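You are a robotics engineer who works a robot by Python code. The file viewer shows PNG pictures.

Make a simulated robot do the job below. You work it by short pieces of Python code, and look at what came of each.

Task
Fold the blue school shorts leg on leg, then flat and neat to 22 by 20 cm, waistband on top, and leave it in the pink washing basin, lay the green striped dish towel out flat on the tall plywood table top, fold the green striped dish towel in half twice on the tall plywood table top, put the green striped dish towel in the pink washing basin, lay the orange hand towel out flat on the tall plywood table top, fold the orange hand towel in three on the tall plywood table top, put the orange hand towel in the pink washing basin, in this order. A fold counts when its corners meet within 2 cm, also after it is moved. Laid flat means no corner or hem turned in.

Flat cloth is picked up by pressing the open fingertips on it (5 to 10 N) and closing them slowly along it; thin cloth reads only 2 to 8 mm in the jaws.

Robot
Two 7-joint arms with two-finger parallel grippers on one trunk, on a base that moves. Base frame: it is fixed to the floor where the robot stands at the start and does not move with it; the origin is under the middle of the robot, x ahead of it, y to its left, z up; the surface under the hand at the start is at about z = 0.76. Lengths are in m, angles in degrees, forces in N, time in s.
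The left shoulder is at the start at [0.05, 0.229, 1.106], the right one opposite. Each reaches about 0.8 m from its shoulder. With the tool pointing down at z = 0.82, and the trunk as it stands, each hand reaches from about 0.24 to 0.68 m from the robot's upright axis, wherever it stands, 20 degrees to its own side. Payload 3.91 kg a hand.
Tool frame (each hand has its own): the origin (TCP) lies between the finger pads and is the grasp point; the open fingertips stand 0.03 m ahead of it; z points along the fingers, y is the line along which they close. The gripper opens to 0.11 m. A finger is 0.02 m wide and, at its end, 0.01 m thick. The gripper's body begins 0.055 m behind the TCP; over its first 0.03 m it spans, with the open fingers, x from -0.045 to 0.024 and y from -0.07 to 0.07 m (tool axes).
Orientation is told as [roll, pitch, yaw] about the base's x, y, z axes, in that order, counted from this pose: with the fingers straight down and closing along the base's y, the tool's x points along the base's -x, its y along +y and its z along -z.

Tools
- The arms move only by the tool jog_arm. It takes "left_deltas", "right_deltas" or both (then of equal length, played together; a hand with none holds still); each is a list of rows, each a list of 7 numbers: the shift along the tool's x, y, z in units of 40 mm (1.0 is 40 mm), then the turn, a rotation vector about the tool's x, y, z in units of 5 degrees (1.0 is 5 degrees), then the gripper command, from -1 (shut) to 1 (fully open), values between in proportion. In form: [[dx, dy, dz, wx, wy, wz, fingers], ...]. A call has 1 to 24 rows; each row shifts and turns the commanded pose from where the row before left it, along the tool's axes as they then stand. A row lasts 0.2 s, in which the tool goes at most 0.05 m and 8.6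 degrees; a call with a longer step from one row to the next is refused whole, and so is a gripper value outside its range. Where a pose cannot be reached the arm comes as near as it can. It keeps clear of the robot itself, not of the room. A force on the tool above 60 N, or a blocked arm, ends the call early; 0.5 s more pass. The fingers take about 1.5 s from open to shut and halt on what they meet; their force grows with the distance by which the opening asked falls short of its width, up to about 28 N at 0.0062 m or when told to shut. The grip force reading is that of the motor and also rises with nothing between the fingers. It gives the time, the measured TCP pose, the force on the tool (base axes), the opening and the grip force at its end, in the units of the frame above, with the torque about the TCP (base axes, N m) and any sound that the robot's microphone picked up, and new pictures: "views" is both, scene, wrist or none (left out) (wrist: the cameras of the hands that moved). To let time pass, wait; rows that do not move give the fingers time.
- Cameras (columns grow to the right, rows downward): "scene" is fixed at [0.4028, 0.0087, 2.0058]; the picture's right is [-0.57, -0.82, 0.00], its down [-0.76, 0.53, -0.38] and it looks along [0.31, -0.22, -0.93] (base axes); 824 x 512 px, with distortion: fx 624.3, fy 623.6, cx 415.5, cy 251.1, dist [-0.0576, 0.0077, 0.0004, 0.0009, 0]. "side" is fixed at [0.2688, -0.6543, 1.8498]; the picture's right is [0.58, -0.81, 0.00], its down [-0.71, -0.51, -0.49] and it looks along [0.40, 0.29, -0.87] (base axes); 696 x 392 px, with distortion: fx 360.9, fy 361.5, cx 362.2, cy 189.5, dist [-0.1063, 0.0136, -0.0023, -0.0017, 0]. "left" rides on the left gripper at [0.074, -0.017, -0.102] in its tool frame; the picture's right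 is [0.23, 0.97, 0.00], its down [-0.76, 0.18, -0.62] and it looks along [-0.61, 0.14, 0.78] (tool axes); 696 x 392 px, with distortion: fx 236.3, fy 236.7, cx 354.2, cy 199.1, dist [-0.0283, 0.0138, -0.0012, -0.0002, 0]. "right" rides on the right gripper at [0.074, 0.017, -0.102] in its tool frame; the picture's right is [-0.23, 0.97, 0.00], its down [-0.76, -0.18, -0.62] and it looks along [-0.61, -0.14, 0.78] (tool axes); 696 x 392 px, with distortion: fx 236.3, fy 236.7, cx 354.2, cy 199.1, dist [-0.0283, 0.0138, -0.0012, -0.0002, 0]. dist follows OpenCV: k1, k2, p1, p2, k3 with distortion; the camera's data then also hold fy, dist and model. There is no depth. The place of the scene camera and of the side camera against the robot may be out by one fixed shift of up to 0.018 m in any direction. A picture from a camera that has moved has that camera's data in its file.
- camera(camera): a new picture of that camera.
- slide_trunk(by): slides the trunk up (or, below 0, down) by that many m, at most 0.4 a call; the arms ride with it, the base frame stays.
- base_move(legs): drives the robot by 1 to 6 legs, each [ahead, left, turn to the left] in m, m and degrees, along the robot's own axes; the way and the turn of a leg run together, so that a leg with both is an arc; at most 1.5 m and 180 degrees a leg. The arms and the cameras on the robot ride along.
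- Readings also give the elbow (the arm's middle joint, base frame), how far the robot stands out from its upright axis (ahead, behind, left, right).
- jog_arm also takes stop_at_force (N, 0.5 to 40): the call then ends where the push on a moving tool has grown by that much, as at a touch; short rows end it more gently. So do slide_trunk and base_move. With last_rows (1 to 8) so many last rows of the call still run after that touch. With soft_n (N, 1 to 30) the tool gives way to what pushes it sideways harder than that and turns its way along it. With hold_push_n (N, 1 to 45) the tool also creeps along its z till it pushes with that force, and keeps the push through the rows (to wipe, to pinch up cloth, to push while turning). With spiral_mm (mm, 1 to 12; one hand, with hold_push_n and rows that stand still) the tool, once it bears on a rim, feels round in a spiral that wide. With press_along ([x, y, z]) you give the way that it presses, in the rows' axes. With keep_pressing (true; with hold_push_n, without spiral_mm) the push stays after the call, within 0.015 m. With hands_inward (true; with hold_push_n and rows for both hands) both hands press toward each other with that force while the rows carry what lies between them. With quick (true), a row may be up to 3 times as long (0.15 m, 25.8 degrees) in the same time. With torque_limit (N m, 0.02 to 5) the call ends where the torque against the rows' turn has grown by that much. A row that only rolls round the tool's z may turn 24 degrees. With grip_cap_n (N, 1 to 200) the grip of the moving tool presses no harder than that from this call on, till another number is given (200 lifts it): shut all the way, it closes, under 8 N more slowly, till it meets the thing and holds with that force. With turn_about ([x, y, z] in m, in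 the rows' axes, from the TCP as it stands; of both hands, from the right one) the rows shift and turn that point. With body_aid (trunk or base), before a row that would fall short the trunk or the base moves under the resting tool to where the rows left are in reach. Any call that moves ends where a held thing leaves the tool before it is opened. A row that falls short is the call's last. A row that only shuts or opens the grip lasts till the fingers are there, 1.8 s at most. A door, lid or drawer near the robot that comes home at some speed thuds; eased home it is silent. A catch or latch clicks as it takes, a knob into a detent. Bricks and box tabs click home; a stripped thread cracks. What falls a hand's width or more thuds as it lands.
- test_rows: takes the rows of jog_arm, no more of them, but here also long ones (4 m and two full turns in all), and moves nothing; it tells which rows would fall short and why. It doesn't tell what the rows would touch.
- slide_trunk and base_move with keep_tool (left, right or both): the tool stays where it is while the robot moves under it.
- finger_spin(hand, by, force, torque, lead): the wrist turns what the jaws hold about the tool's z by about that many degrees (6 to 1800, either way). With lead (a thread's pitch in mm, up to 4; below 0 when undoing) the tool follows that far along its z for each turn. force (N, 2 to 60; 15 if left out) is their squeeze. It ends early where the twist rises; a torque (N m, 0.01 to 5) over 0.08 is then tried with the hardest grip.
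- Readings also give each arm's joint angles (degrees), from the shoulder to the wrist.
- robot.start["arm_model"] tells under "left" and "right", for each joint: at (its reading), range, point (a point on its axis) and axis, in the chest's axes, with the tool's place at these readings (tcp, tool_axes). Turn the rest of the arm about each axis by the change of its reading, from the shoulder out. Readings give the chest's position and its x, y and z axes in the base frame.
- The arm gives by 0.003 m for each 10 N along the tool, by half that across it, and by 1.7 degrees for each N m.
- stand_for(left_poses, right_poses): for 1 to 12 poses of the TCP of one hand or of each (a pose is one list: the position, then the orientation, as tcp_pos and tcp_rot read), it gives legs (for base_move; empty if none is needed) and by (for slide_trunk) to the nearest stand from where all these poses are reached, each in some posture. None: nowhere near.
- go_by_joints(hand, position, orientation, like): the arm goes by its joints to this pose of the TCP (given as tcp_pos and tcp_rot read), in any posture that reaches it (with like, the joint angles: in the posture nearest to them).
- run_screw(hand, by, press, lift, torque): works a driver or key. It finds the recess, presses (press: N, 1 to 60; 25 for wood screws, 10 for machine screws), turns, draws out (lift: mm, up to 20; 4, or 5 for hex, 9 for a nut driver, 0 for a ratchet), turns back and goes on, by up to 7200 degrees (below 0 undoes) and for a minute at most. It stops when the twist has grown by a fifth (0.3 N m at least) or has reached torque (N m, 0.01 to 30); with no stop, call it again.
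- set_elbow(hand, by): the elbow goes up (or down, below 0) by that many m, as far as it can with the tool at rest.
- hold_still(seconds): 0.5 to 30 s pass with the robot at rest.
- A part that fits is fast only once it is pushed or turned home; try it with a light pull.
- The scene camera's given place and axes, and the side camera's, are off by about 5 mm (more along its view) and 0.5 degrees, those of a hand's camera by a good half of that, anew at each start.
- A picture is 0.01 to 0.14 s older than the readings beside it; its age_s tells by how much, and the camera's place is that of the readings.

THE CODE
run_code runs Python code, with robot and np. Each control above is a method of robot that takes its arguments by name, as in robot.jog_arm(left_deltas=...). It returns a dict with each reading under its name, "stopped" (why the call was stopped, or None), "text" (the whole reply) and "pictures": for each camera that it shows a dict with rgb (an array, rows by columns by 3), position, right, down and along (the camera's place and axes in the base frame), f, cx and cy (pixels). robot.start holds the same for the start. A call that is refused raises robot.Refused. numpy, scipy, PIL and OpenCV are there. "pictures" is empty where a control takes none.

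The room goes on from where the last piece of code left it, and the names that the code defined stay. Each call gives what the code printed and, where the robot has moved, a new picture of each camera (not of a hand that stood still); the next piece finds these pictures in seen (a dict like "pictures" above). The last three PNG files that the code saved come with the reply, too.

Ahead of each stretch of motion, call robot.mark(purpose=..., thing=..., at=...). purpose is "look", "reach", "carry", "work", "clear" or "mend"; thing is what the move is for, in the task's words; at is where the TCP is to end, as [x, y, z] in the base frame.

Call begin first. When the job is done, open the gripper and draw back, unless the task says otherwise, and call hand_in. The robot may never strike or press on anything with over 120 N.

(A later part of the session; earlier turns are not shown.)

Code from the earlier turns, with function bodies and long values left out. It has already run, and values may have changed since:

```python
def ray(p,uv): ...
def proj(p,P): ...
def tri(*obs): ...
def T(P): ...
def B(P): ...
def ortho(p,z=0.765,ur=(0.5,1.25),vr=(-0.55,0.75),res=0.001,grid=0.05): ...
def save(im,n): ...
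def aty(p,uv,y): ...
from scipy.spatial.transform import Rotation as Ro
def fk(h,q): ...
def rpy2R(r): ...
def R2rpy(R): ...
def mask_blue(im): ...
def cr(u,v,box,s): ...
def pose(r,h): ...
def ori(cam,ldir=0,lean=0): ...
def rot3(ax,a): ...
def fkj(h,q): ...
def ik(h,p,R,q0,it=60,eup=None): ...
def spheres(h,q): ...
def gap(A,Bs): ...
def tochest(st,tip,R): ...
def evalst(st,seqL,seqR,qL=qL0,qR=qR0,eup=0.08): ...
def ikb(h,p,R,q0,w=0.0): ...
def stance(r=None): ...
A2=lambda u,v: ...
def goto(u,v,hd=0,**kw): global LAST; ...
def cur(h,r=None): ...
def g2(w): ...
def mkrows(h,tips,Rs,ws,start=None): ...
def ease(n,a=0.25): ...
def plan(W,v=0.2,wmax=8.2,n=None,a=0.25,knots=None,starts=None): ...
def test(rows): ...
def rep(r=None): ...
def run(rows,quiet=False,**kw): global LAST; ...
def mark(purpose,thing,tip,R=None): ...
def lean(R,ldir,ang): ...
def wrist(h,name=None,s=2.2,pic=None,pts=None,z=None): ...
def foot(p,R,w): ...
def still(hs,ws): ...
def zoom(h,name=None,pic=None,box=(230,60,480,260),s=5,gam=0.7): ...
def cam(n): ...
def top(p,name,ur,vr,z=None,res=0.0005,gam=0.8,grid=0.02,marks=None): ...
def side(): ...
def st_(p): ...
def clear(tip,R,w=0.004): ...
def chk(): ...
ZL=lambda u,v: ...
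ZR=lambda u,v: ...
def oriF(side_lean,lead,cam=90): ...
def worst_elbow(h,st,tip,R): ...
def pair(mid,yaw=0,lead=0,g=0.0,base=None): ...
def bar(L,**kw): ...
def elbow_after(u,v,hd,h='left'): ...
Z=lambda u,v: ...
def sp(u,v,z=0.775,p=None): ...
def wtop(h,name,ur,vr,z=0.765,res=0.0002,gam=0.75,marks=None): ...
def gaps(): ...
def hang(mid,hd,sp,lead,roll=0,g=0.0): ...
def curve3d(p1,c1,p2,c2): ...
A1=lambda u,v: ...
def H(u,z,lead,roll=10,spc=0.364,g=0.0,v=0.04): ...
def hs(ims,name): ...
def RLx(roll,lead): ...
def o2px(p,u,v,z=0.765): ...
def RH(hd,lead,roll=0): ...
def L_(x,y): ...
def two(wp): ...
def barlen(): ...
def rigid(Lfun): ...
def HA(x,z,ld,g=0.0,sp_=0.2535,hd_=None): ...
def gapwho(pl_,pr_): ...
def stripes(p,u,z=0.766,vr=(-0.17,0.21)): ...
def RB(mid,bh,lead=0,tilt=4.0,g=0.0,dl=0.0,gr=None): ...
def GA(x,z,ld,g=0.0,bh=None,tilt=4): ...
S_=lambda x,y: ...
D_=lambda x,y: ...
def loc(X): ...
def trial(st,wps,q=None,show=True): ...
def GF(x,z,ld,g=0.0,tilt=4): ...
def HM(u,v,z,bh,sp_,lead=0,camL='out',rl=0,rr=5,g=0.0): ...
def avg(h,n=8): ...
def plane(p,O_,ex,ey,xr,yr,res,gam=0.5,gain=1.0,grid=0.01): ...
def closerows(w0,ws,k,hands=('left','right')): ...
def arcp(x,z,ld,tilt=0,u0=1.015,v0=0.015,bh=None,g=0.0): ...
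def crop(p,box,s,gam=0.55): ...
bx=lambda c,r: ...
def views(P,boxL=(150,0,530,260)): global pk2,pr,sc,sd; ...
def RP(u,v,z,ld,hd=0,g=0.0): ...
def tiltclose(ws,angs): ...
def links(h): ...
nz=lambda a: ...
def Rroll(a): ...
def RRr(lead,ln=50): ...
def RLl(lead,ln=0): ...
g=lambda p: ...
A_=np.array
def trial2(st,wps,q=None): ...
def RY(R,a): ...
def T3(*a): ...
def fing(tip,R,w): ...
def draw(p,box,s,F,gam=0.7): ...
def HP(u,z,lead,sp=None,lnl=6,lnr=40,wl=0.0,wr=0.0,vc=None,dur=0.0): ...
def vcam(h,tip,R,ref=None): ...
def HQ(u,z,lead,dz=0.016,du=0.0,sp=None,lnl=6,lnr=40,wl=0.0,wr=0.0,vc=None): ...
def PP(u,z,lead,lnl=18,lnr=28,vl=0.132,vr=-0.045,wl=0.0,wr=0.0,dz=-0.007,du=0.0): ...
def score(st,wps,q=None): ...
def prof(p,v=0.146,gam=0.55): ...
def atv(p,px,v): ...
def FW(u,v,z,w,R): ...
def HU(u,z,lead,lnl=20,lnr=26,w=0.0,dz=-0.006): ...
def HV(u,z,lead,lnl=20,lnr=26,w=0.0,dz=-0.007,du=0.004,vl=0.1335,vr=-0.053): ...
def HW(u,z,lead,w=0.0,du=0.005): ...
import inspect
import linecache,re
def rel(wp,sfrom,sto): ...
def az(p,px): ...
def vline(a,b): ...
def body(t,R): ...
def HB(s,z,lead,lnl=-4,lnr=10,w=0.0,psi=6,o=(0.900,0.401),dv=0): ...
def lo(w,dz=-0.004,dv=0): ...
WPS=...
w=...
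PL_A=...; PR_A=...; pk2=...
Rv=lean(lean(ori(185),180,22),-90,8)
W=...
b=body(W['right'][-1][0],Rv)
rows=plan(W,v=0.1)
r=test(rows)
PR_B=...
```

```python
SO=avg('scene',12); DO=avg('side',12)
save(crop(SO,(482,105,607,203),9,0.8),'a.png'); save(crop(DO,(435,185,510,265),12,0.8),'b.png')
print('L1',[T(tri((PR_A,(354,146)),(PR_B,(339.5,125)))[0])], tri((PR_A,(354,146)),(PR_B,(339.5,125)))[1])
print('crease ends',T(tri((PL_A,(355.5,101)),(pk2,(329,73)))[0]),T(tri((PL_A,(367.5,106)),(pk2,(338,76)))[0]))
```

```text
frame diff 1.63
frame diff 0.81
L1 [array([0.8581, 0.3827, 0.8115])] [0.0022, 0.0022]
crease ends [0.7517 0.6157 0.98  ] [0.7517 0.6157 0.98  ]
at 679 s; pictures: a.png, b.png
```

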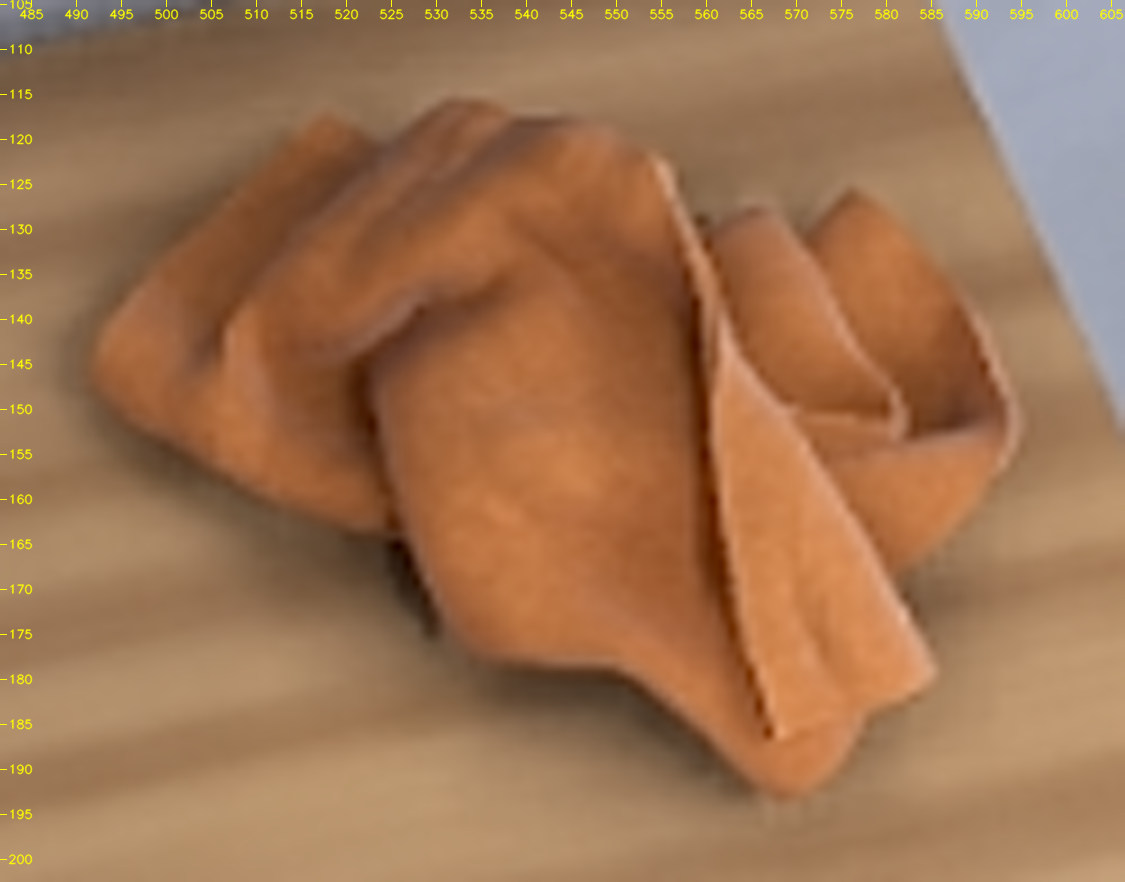

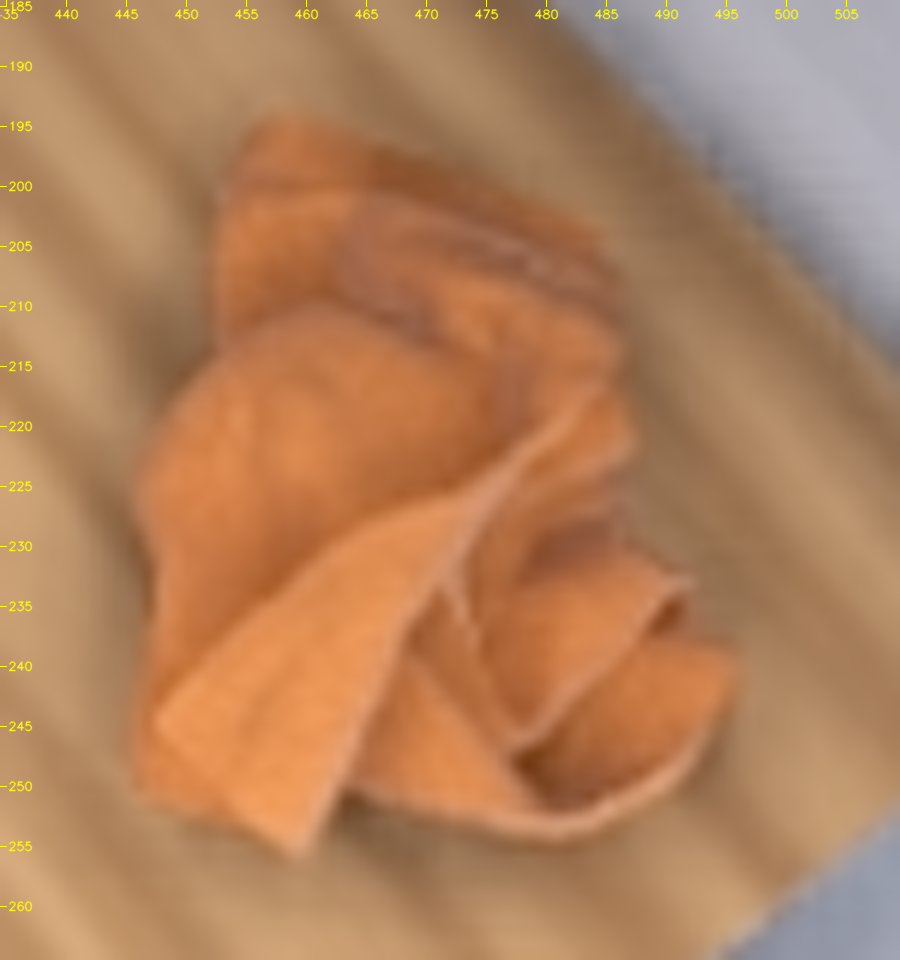

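```python
for n,a,b in (('corner A',(567.5,186.5),(447.3,244.5)),('fold end',(585.5,179.5),(459.7,256)),('apex',(561.5,142),(472,226)),('B?',(576.5,125.5),(496,239.5)),('C',(566,127.5),(492,233)),('ridge top',(554.5,122),(485,216.5)),('near tip',(569,193),(446,250.5)),('left',(492,145),(458,194.5))):
    X,e=tri((SO,a),(DO,b)); print(n,T(X).round(3),e)
PL_B=avg('left',4)
print('crease ends',T(tri((PL_A,(355.5,101)),(PL_B,(329,72)))[0]),T(tri((PL_A,(367.5,106)),(PL_B,(337,75)))[0]))
Rv=lean(lean(ori(225),180,15),-90,18)
W={'right':[(A_([0.86,0.36,0.868]),lean(lean(ori(205),180,19),-90,13),0.08),(A_([0.86,0.335,0.878]),Rv,0.08)],
   'left':[(A_([0.84,0.54,0.93]),RY(RLl(15,-3),6),0.05),(A_([0.83,0.52,0.96]),RY(RLl(14,-2),6),0.05)]}
vc=vcam('right',W['right'][-1][0],Rv); print(T(vc['position']),proj(vc,B([0.865,0.385,0.80])))
rows=plan(W,v=0.1); gaps(); r=test(rows)
if 'every row' in r['text']:
    mark('clear','green striped dish towel',W['right'][-1][0],Rv); run(rows,stop_at_force=8); PR_C=pr=avg('right',8)
    px=np.array(proj(pr,B([0.865,0.388,0.80]))).ravel(); x,y=int(px[0]),int(px[1]); save(crop(pr,(x-45,max(0,y-35),x+45,y+35),12,0.5),'a.png')
```

```text
corner A [ 0.918 -0.343  0.799] [0.0018, 0.0018]
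fold end [ 0.929 -0.392  0.789] [0.0021, 0.0021]
apex [ 1.001 -0.349  0.847] [0.0004, 0.0004]
B? [ 1.061 -0.419  0.796] [0.0004, 0.0004]
C [ 1.065 -0.395  0.794] [0.0013, 0.0013]
ridge top [ 1.052 -0.35   0.853] [0.0018, 0.0018]
near tip [ 0.913 -0.351  0.772] [0.0014, 0.0014]
left [ 1.076 -0.222  0.776] [0.0031, 0.0031]
frame diff 8.12
crease ends [0.8396 0.5829 0.7915] [0.8435 0.5843 0.8069]
[0.7637 0.2624 0.971 ] [[386.7883 112.5216]]
gap min 0.062 ik err 0.0 end q [  86.   40.  -69.   86. -103.   97.  116.] [ 107.   12. -113.   92.  -94.   57. -116.]
6 rows: every row is in reach
left tip [0.8306 0.5203 0.9604] z [ 0.24  0.06 -0.97] x [-0.11  0.99  0.03] w 0.0496 gf 0.1 F [-1.   1.5 -0.2] q [86, 39, -68, 86, -103, 97, 116] elb [0.51 0.6  1.08]
right tip [0.8599 0.3349 0.8785] z [ 0.26  0.3  -0.92] x [-0.69 -0.61 -0.4 ] w 0.0796 gf 0.1 F [0.4 0.1 1.1] q [107, 12, -112, 92, -94, 57, -116] elb [ 0.82 -0.02  1.17]
stance [ 0.3928  0.098  23.3112  1.091 ] t 682.6 stopped None
["left joints allow a turn about the tool's z of: [290.0, -60.0]", "right joints allow a turn about the tool's z of: [290.0, -50.0]", 'stops so far: 1']
frame diff 8.17
at 683 s; pictures: scene, right, left, side, a.png
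```

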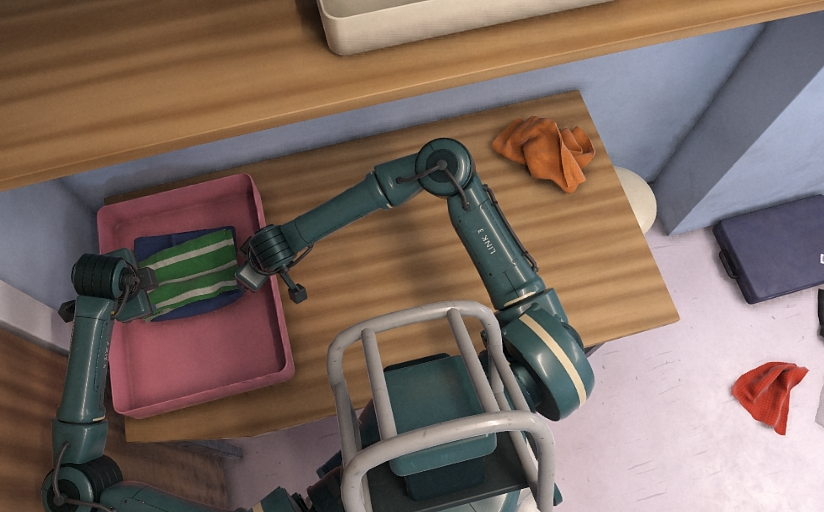

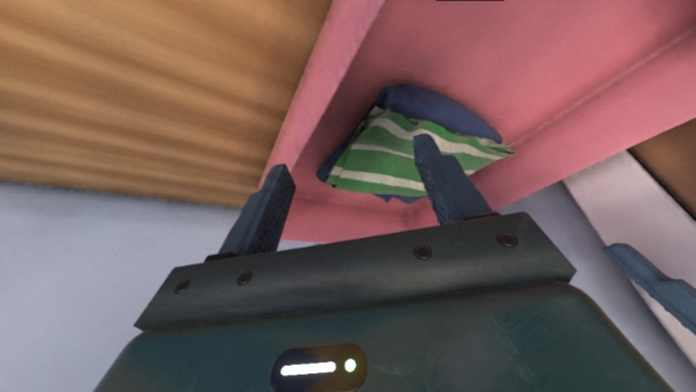

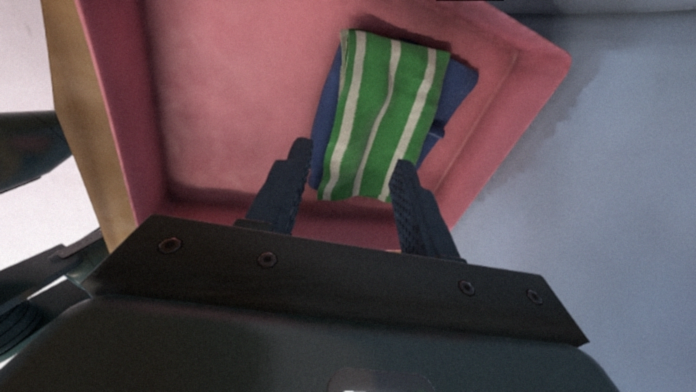

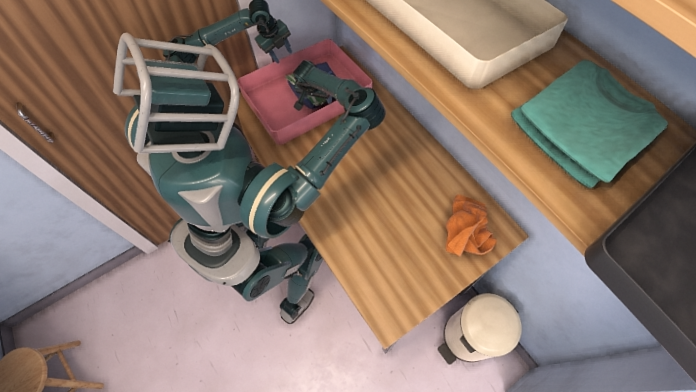

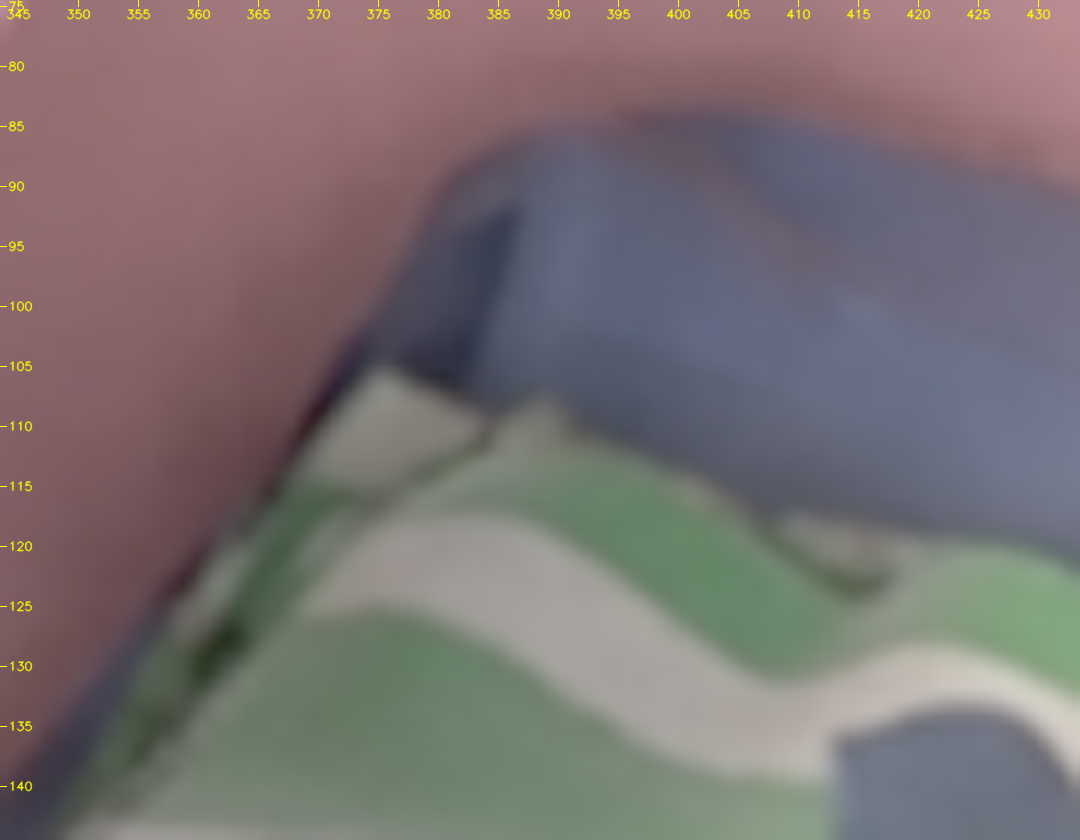

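```python
C={}
for n,b,c in (('R1',(333.5,118),(375,105)),('R0',(346.5,111.5),(389.5,107.5)),('L0',(337.5,124),(377.5,115)),('L1',(339.5,125),(379,116.5))):
    X,e=tri((PR_B,b),(PR_C,c)); C[n]=T(X); print(n,T(X).round(4),e)
for a in C:
    print(a,[round(1000*float(np.linalg.norm(C[a]-C[b])),1) for b in C])
X,e=tri((PR_B,(339.5,125)),(PR_C,(379,116.5)),(PR_A,(354,146))); print(T(X),e)
PL_C=avg('left',8)
hs([crop(PL_A,(345,85,395,135),10,0.5),crop(PL_B,(315,55,365,105),10,0.5),crop(PL_C,(325,15,375,65),10,0.5)],'a.png')
hs([crop(PR_B,(590,0,645,50),12,0.6),crop(PR_C,(480,125,530,175),12,0.6)],'b.png')
```

```text
R1 [0.8703 0.3775 0.7906] [0.0005, 0.0005]
R0 [0.8634 0.3884 0.7957] [0.0009, 0.0009]
L0 [0.872  0.38   0.7989] [0.0022, 0.0022]
L1 [0.8719 0.3813 0.8005] [0.0021, 0.0021]
R1 [0.0, 13.8, 8.7, 10.6]
R0 [13.8, 0.0, 12.4, 12.0]
L0 [8.7, 12.4, 0.0, 2.1]
L1 [10.6, 12.0, 2.1, 0.0]
[0.8652 0.3809 0.8046] [0.0002, 0.006, 0.0062]
frame diff 5.21
at 683 s; pictures: a.png, b.png
```

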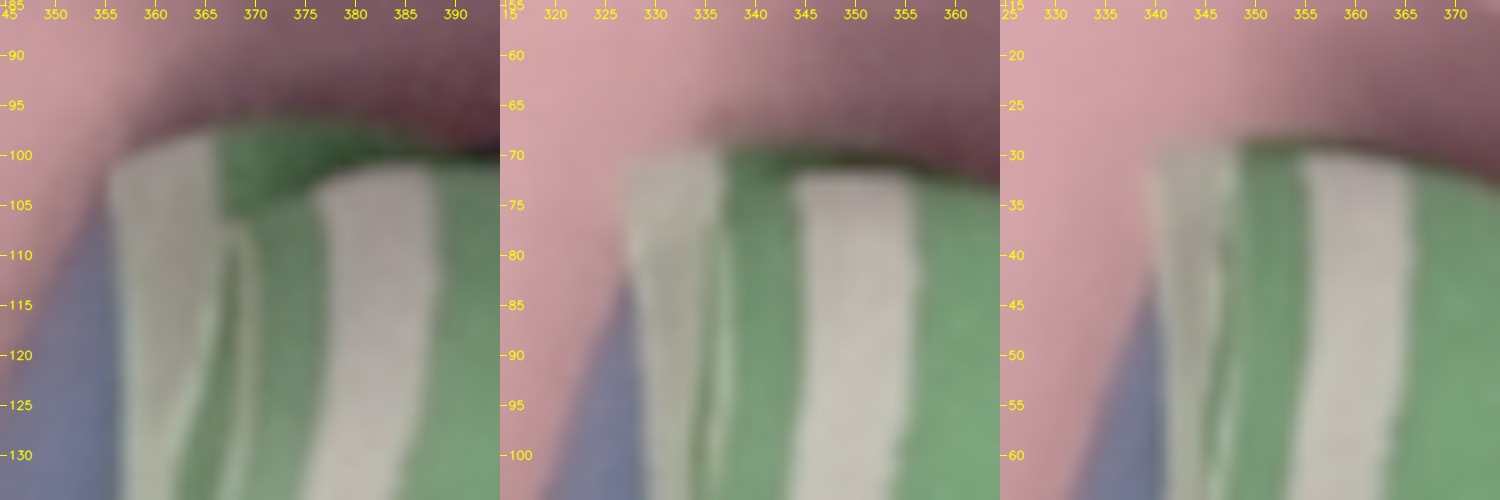

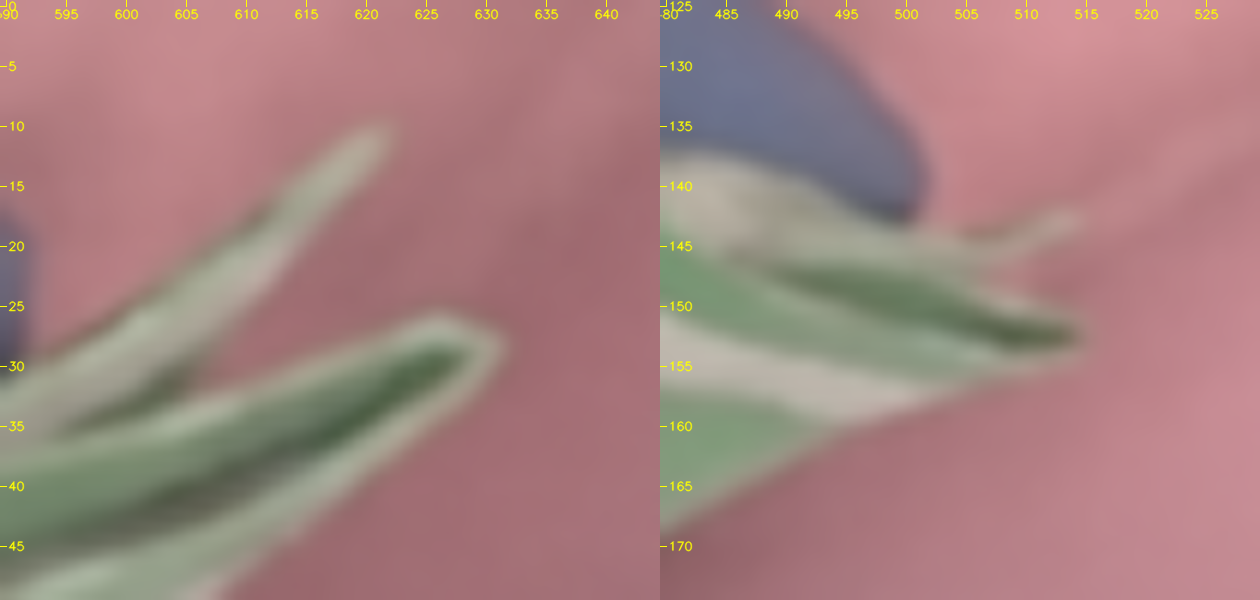

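```python
a,e1=tri((PR_B,(622,10)),(PR_C,(515,142.3))); b,e2=tri((PR_B,(631.5,28.5)),(PR_C,(515.3,152.5))); print(T(a),T(b),e1,e2,np.linalg.norm(a-b))
a,e1=tri((PL_A,(355.5,101)),(PL_B,(327,70.5)),(PL_C,(339.5,29.5))); b,e2=tri((PL_A,(367,105.5)),(PL_B,(336,73)),(PL_C,(347,30))); print(T(a),T(b),e1,e2,np.linalg.norm(a-b))
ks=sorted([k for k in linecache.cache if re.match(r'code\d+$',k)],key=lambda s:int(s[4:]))
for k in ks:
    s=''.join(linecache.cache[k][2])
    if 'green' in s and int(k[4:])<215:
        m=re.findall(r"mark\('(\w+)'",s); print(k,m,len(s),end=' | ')
```

```text
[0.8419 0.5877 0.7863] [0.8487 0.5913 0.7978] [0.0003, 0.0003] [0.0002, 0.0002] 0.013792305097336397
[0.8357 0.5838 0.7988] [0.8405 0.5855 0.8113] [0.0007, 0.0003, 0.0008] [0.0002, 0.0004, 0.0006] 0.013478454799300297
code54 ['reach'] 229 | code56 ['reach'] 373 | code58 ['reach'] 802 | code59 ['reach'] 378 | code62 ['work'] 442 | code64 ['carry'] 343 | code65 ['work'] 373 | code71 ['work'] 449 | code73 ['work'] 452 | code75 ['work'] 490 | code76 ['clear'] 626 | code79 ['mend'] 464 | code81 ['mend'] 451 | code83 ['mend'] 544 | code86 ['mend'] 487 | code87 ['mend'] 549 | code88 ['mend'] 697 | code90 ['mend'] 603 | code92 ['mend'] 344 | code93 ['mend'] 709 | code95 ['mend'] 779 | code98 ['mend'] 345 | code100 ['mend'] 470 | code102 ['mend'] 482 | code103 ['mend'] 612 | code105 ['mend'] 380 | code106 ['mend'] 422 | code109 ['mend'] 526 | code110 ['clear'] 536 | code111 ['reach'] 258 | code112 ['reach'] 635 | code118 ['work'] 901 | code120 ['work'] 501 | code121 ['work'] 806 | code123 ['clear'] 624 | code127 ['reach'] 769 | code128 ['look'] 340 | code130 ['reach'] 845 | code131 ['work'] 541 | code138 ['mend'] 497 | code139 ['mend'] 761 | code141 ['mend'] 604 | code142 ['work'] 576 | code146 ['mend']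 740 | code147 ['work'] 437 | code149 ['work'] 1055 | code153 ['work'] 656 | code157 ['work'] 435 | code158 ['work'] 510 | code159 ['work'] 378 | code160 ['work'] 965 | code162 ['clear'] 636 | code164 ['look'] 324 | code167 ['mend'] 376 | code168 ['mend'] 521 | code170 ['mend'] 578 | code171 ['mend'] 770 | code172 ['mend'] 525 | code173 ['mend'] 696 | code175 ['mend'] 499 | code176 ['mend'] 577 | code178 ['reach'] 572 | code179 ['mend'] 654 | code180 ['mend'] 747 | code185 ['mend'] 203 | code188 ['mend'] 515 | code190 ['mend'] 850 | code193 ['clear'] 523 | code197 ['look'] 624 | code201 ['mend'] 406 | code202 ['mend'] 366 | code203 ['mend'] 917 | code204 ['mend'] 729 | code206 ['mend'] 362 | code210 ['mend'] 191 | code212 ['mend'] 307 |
at 683 s; pictures: none, as the robot has not moved
```

```python
def RA(hd,tilt,roll=0):
    """fingers point along heading hd, tilt below level; jaws close in the upright plane; camera on the right of the pointing direction"""
    R=lean(ori(hd-90),hd+180,90-tilt); return Ro.from_rotvec(R[:,2]*np.radians(roll)).as_matrix()@R
print(RA(-65,35).round(2))
Rr0=lean(lean(ori(170),180,25),-90,15)
wps=[((A_([0.93,-0.15,0.93]),RA(-90,80),0),(A_([0.80,-0.40,0.88]),Rr0,0)),((A_([0.90,-0.28,0.85]),RA(-65,40),0),(A_([0.80,-0.45,0.88]),Rr0,0)),((A_([0.928,-0.36,0.80]),RA(-65,33),0),(A_([0.80,-0.45,0.88]),Rr0,0))]
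for st in ([0.383,-0.077,-20,1.09],[0.36,-0.10,-20,1.0],[0.36,-0.16,-10,1.0],[0.36,-0.20,0,1.0]):
    print(st); trial2(st,wps)
```

```text
[[-0.91 -0.24  0.35]
 [-0.42  0.52 -0.74]
 [ 0.   -0.82 -0.57]]
[0.383, -0.077, -20, 1.09]
[ 0.86 -0.28  0.9 ] err 0.172 0.0 [  45   -8   14   88 -161  112  169] [ 106   53 -114  110  -88   48 -131] gap 0.252 [array([0.71, 0.01, 0.88]), array([ 0.45, -0.6 ,  1.14])]
[ 0.85 -0.36  0.86] err 0.161 0.0 [  12  -20    9   87 -124   57  169] [ 105   58 -113  105  -82   50 -143] gap 0.206 [array([ 0.55, -0.  ,  0.81]), array([ 0.43, -0.61,  1.13])]
[ 0.86 -0.4   0.84] err 0.114 0.0 [  26  -20    3   58 -113   39  169] [ 105   58 -113  105  -82   50 -143] gap 0.166 [array([ 0.61, -0.03,  0.84]), array([ 0.43, -0.61,  1.13])]
[0.36, -0.1, -20, 1.0]
[ 0.86 -0.28  0.9 ] err 0.15 0.0 [ 101    0   -7    5 -161  112  169] [ 112   48 -105  105  -79   59 -131] gap 0.254 [array([ 0.77, -0.01,  1.08]), array([ 0.45, -0.61,  1.08])]
[ 0.85 -0.36  0.86] err 0.203 0.0 [  78   -3   51    5 -161   80  169] [ 111   52 -105  101  -76   61 -141] gap 0.232 [array([ 0.77, -0.01,  0.95]), array([ 0.43, -0.62,  1.07])]
[ 0.86 -0.4   0.84] err 0.144 0.0 [  72  -12   59    5 -161   56  169] [ 111   52 -105  101  -76   61 -141] gap 0.184 [array([ 0.74, -0.05,  0.91]), array([ 0.43, -0.62,  1.07])]
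[0.36, -0.16, -10, 1.0]
[ 0.86 -0.28  0.9 ] err 0.126 0.0 [ 101   -5   -6    5 -161  112  169] [ 118   56 -109  118  -85   60 -114] gap 0.248 [array([ 0.74, -0.02,  1.08]), array([ 0.5 , -0.67,  1.08])]
[ 0.85 -0.36  0.86] err 0.187 0.0 [  79   -8   47    5 -161   83  169] [ 118   62 -109  115  -83   62 -125] gap 0.234 [array([ 0.75, -0.02,  0.95]), array([ 0.47, -0.68,  1.07])]
[ 0.86 -0.4   0.84] err 0.134 0.0 [  72  -16   55    5 -161   61  169] [ 118   62 -109  115  -83   62 -125] gap 0.188 [array([ 0.72, -0.06,  0.92]), array([ 0.47, -0.68,  1.07])]
[0.36, -0.2, 0, 1.0]
[ 0.86 -0.28  0.9 ] err 0.104 0.0 [ 102  -11   -5    5 -161  112  169] [ 121   65 -109  127  -91   65 -103] gap 0.235 [array([ 0.7 , -0.03,  1.08]), array([ 0.54, -0.7 ,  1.07])]
[ 0.85 -0.36  0.86] err 0.167 0.0 [  80  -14   45    5 -161   82  169] [ 121   74 -110  126  -88   67 -114] gap 0.23 [array([ 0.71, -0.03,  0.96]), array([ 0.5 , -0.72,  1.05])]
[ 0.86 -0.4   0.84] err 0.119 0.0 [  72  -20   52    5 -161   65  169] [ 121   74 -110  126  -88   67 -114] gap 0.203 [array([ 0.7 , -0.06,  0.92]), array([ 0.5 , -0.72,  1.05])]
at 683 s; pictures: none, as the robot has not moved
```

```python
def RA(hd,tilt,roll=0):
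    """fingers point along heading hd, tilt below level; jaws close in the upright plane; camera on the left of the pointing direction"""
    R=lean(ori(hd+90),hd+180,90-tilt); return Ro.from_rotvec(R[:,2]*np.radians(roll)).as_matrix()@R
Rr0=lean(lean(ori(150),180,25),-90,15)
wps=[((A_([0.93,-0.15,0.93]),RA(-50,70),0),(A_([0.82,-0.40,0.88]),Rr0,0)),((A_([0.90,-0.28,0.85]),RA(-60,40),0),(A_([0.82,-0.43,0.88]),Rr0,0)),((A_([0.928,-0.36,0.80]),RA(-60,33),0),(A_([0.82,-0.43,0.88]),Rr0,0))]
for st in ([0.383,-0.077,-20,1.09],[0.36,-0.10,-20,1.0],[0.34,-0.12,-12,1.05]):
    print(st); trial2(st,wps)
```

```text
[0.383, -0.077, -20, 1.09]
[ 0.88 -0.28  0.9 ] err 0.0 0.0 [  81   36  -69   97 -105   89  118] [ 105   50 -113  105  -86   48 -113] gap 0.197 [array([0.81, 0.19, 1.05]), array([ 0.47, -0.59,  1.14])]
[ 0.86 -0.36  0.86] err 0.0 0.0 [  60   29  -71  103 -140   55  124] [ 104   53 -112  102  -82   49 -120] gap 0.127 [array([0.79, 0.16, 0.96]), array([ 0.46, -0.6 ,  1.13])]
[ 0.87 -0.4   0.84] err 0.0 0.0 [  56   15  -73   81 -151   39  124] [ 104   53 -112  102  -82   49 -120] gap 0.091 [array([0.77, 0.09, 0.93]), array([ 0.46, -0.6 ,  1.13])]
[0.36, -0.1, -20, 1.0]
[ 0.88 -0.28  0.9 ] err 0.0 0.0 [ 90  35 -64  90 -98  97 112] [ 112   45 -106  100  -77   59 -113] gap 0.197 [array([0.79, 0.16, 1.01]), array([ 0.47, -0.6 ,  1.08])]
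[ 0.86 -0.36  0.86] err 0.0 0.0 [  69   33  -65  105 -127   62  119] [ 111   47 -105   98  -76   60 -119] gap 0.127 [array([0.78, 0.15, 0.91]), array([ 0.45, -0.61,  1.08])]
[ 0.87 -0.4   0.84] err 0.0 0.0 [  64   20  -69   88 -139   47  118] [ 111   47 -105   98  -76   60 -119] gap 0.091 [array([0.77, 0.09, 0.88]), array([ 0.45, -0.61,  1.08])]
[0.34, -0.12, -12, 1.05]
[ 0.88 -0.28  0.9 ] err 0.0 0.0 [  86   27  -68   81 -102   90  103] [ 110   52 -112  106  -86   53 -105] gap 0.197 [array([0.74, 0.15, 1.04]), array([ 0.48, -0.62,  1.11])]
[ 0.86 -0.36  0.86] err 0.0 0.0 [  65   24  -68   94 -126   54  108] [ 110   55 -112  104  -83   54 -112] gap 0.127 [array([0.72, 0.15, 0.94]), array([ 0.47, -0.63,  1.11])]
[ 0.87 -0.4   0.84] err 0.0 0.0 [  61   10  -70   74 -133   38  105] [ 110   55 -112  104  -83   54 -112] gap 0.091 [array([0.71, 0.07, 0.91]), array([ 0.47, -0.63,  1.11])]
at 683 s; pictures: none, as the robot has not moved
```

```python
mark('reach','orange hand towel',[0.928,-0.36,0.80],RA(-60,33))
goto(0.365,-0.10,-16)
W={'left':[(A_([0.92,-0.18,0.90]),RA(-45,60),0.045),(A_([0.895,-0.28,0.845]),RA(-58,40),0.04)],
   'right':[(A_([0.84,-0.35,0.885]),lean(lean(ori(180),180,20),-90,15),0.07),(A_([0.865,-0.44,0.86]),lean(lean(ori(185),180,30),-90,22),0.07)]}
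rows=plan(W,v=0.2); gaps(); chk(); r=test(rows)
if 'every row' in r['text']:
    run(rows); PL_A=pk2=avg('left',6); PR_A=pr=avg('right',4)
    for p,n,g in ((pk2,'a.png',0.6),(pr,'b.png',0.8)):
        px=np.array(proj(p,B([0.935,-0.355,0.80]))).ravel(); x,y=int(px[0]),int(px[1]); print(x,y); save(crop(p,(x-100,max(0,y-75),x+100,y+75),6,g),n)
```

```text
base [-0.041 -0.2  ] -39.3 -> [  0.3653  -0.097  -15.605    1.0909] None
gap min 0.104 ik err 0.0 end q [  63.   27.  -75.   99. -139.   52.  123.] [  96.   53. -109.   94.  -79.   40. -159.]
left body over table 0.086 to basin 0.338 top 1.217
right body over table 0.133 to basin 0.485 top 1.14
8 rows: every row is in reach
left tip [ 0.8946 -0.2804  0.8454] z [ 0.4  -0.65 -0.64] x [0.85 0.53 0.  ] w 0.0408 gf 0.1 F [-1.  2.  0.] q [63, 27, -76, 99, -138, 51, 124] elb [0.76 0.16 0.97]
right tip [ 0.8648 -0.4399  0.8599] z [ 0.5   0.32 -0.8 ] x [-0.86  0.11 -0.49] w 0.0711 gf 0.0 F [ 0.4 -0.9  1.9] q [96, 53, -109, 94, -79, 40, -159] elb [ 0.48 -0.61  1.11]
stance [  0.3653  -0.0971 -15.613    1.0908] t 687.6 stopped None
["left joints allow a turn about the tool's z of: [360.0, -100.0]", "right joints allow a turn about the tool's z of: [350.0, -10.0]", 'stops so far: 1']
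frame diff 3.53
frame diff 1.47
371 122
410 115
at 688 s; pictures: scene, right, left, side, a.png, b.png
```

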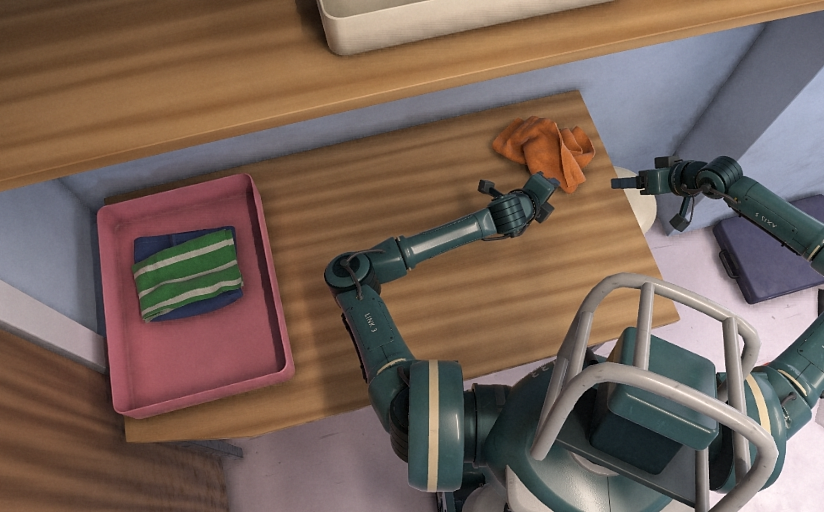

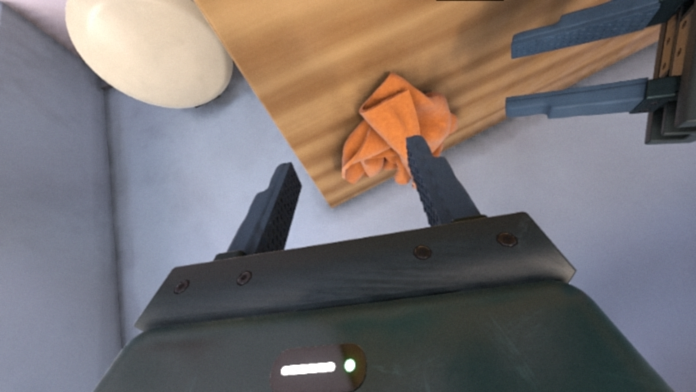

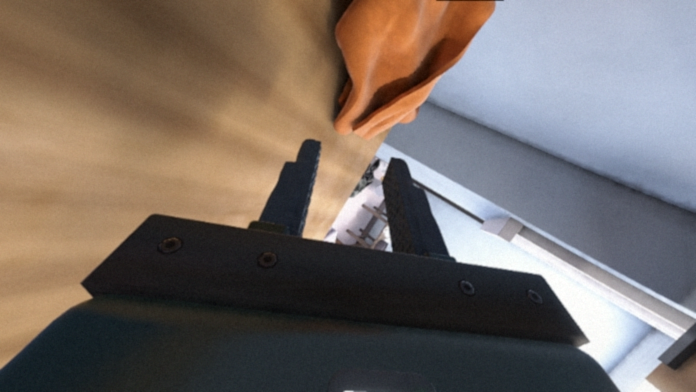

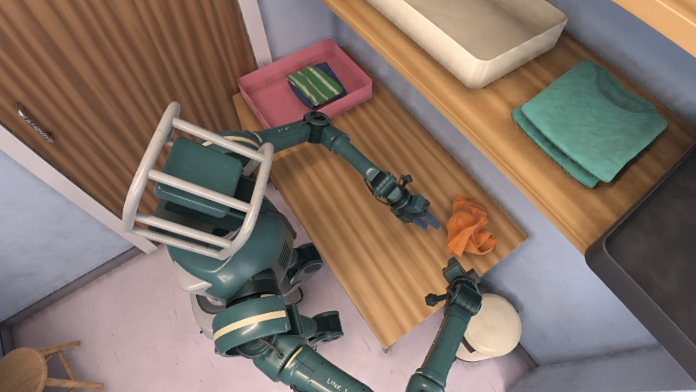

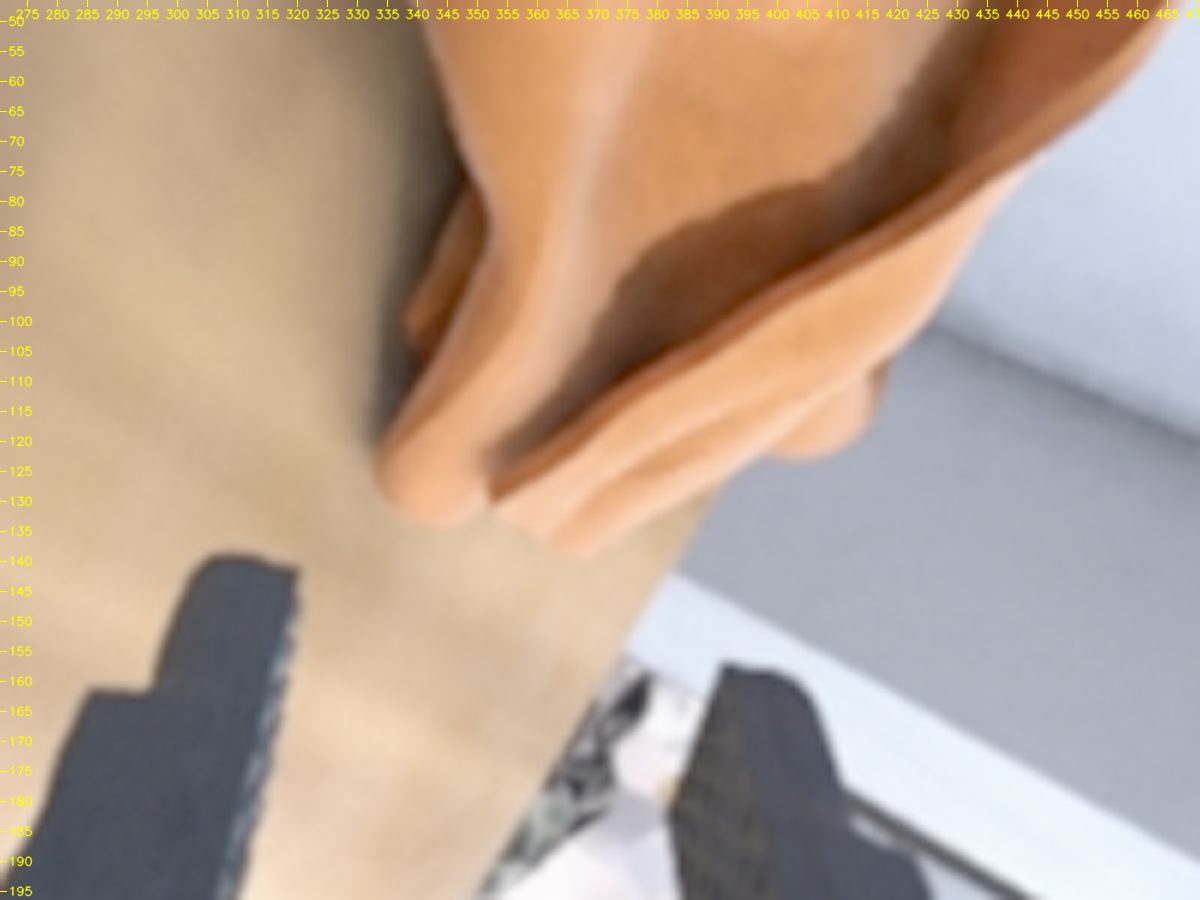

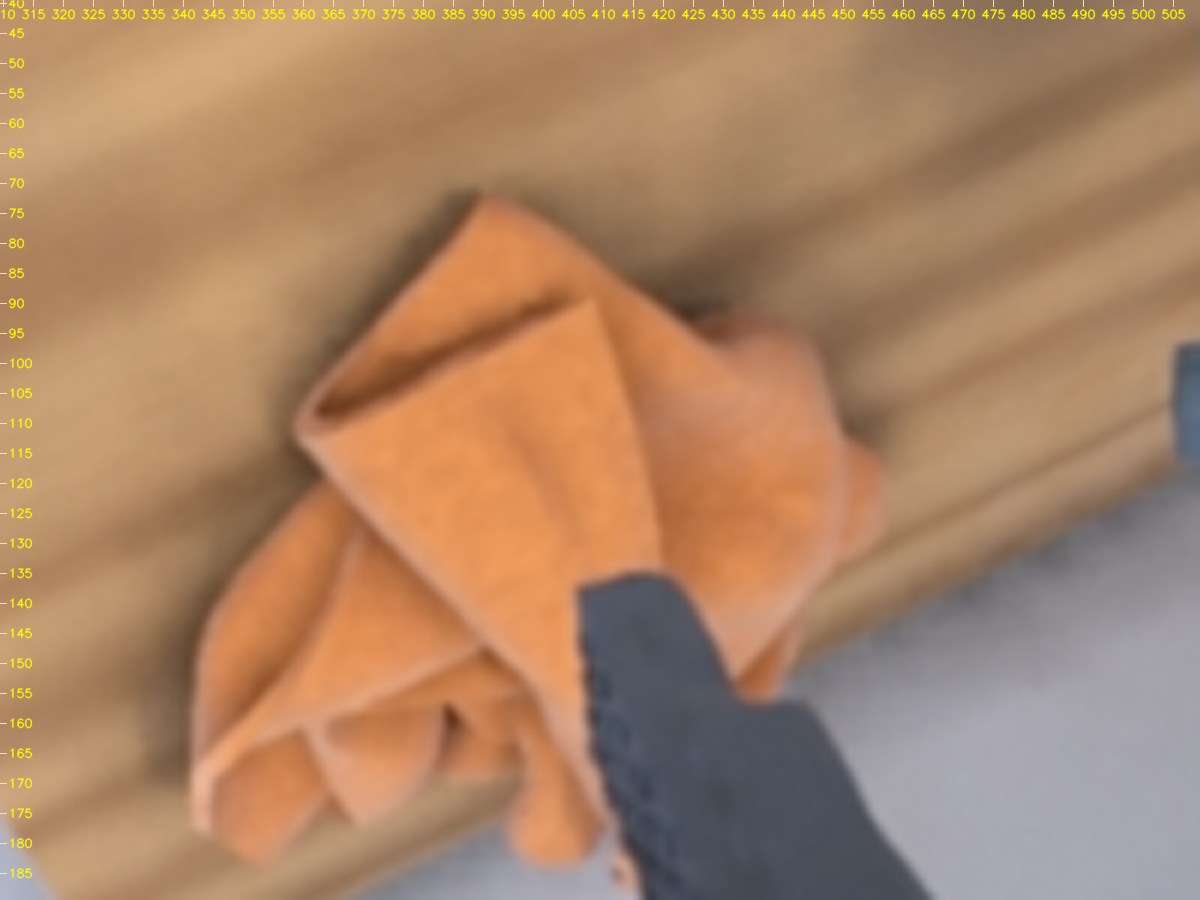

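```python
for n,a,b,c in (('A',(352,130.5),(408.5,89),(567.5,186.5)),('fold end',(368,139),(359,111),(585.5,179.5)),('near tip',(336,127),(391,72),(569,193))):
    X,e=tri((PL_A,a),(PR_A,b)); X2,e2=tri((PL_A,a),(PR_A,b),(SO,c)); print(n,T(X).round(4),e,T(X2).round(4),e2)
# edge points: intersect left rays with the plane through the right camera and the edge
def ray_plane(p,px,q,pa,pb):
    o,d=ray(p,px); o2,da=ray(q,pa); _,db=ray(q,pb); n=np.cross(da,db); return T(o+d*((o2-o)@n)/(d@n))
for px in ((365,121),(375,111),(395,99),(415,86),(435,74)):
    print(px,ray_plane(PL_A,px,PR_A,(408.5,89),(419.5,133)).round(4))
print('lobe',[atv(PL_A,px,-0.345).round(3) for px in ((353,122),(369,104),(377,87),(400,77))])
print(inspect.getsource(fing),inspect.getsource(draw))
```

```text
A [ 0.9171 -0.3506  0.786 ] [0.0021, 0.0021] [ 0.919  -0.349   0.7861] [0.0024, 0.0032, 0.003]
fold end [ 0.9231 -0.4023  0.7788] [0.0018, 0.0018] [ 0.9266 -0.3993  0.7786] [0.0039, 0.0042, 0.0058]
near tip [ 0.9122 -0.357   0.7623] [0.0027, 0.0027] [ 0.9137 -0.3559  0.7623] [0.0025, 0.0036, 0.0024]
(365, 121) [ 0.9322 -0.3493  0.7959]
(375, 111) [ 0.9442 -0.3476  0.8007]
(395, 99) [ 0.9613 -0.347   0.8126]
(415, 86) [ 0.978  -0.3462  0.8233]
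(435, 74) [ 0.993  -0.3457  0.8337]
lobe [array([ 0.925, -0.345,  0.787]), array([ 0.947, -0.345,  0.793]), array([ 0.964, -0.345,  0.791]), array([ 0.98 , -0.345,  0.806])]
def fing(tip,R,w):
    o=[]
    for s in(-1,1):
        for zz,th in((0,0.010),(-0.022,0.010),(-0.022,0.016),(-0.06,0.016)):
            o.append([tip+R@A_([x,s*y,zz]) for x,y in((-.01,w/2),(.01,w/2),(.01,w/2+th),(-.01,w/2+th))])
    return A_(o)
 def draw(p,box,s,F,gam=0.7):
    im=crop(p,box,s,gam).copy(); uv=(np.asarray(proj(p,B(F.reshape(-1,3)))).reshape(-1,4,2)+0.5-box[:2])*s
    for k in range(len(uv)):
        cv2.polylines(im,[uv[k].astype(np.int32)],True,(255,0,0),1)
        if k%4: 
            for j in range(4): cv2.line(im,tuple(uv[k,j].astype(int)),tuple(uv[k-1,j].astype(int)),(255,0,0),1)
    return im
at 688 s; pictures: none, as the robot has not moved
```

```python
def Rzx(z,x):
    z=A_(z,float); z/=np.linalg.norm(z); x=A_(x,float); x=x-(x@z)*z; x/=np.linalg.norm(x); return A_([x,np.cross(z,x),z]).T
RO=Rzx([0.25,-0.82,-0.52],[0.87,0.04,0.47]); print(RO.round(2))
def LF(p,R,w,s=1): return (A_(p)+s*R[:,1]*w/2,R,w)
W={'left':[LF([0.951,-0.337,0.805],RO,0.03)]}
rows=plan(W,v=0.1,a=0.35); gaps(); chk(); links('left'); r=test(rows)
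if 'every row' in r['text']:
    run(rows); PL_B=pk2=avg('left',4); PR_B=pr=avg('right',3)
    hs([crop(pk2,(290,70,430,220),5,0.6),crop(pr,(340,50,480,200),5,0.8)],'a.png')
```

```text
[[ 0.9  -0.37  0.25]
 [-0.01 -0.58 -0.82]
 [ 0.44  0.73 -0.52]]
gap min 0.106 ik err 0.0 end q [ 69.  17. -85.  70. -99.  23.  48.] [  96.   53. -109.   94.  -79.   40. -159.]
left body over table 0.029 to basin 0.415 top 1.043
left links to basin 0.145 table 0.127 shelf 0.307 vmax 0.16
7 rows: every row is in reach
left tip [ 0.9458 -0.3453  0.8158] z [ 0.25 -0.82 -0.52] x [ 0.9  -0.    0.44] w 0.0306 gf 0.0 F [-1.5  2.1  0.1] q [73, 17, -93, 70, -95, 18, 50] elb [0.77 0.1  1.  ]
right tip [ 0.8648 -0.4395  0.8602] z [ 0.5   0.32 -0.8 ] x [-0.86  0.11 -0.49] w 0.0711 gf 0.1 F [ 0.5 -0.9  2. ] q [97, 53, -109, 94, -79, 40, -159] elb [ 0.48 -0.61  1.11]
stance [  0.3649  -0.097  -15.613    1.0898] t 689.5 stopped None
["left joints allow a turn about the tool's z of: [220.0, -130.0]", 'stops so far: 1']
frame diff 2.3
frame diff 2.05
at 690 s; pictures: scene, left, side, a.png
```

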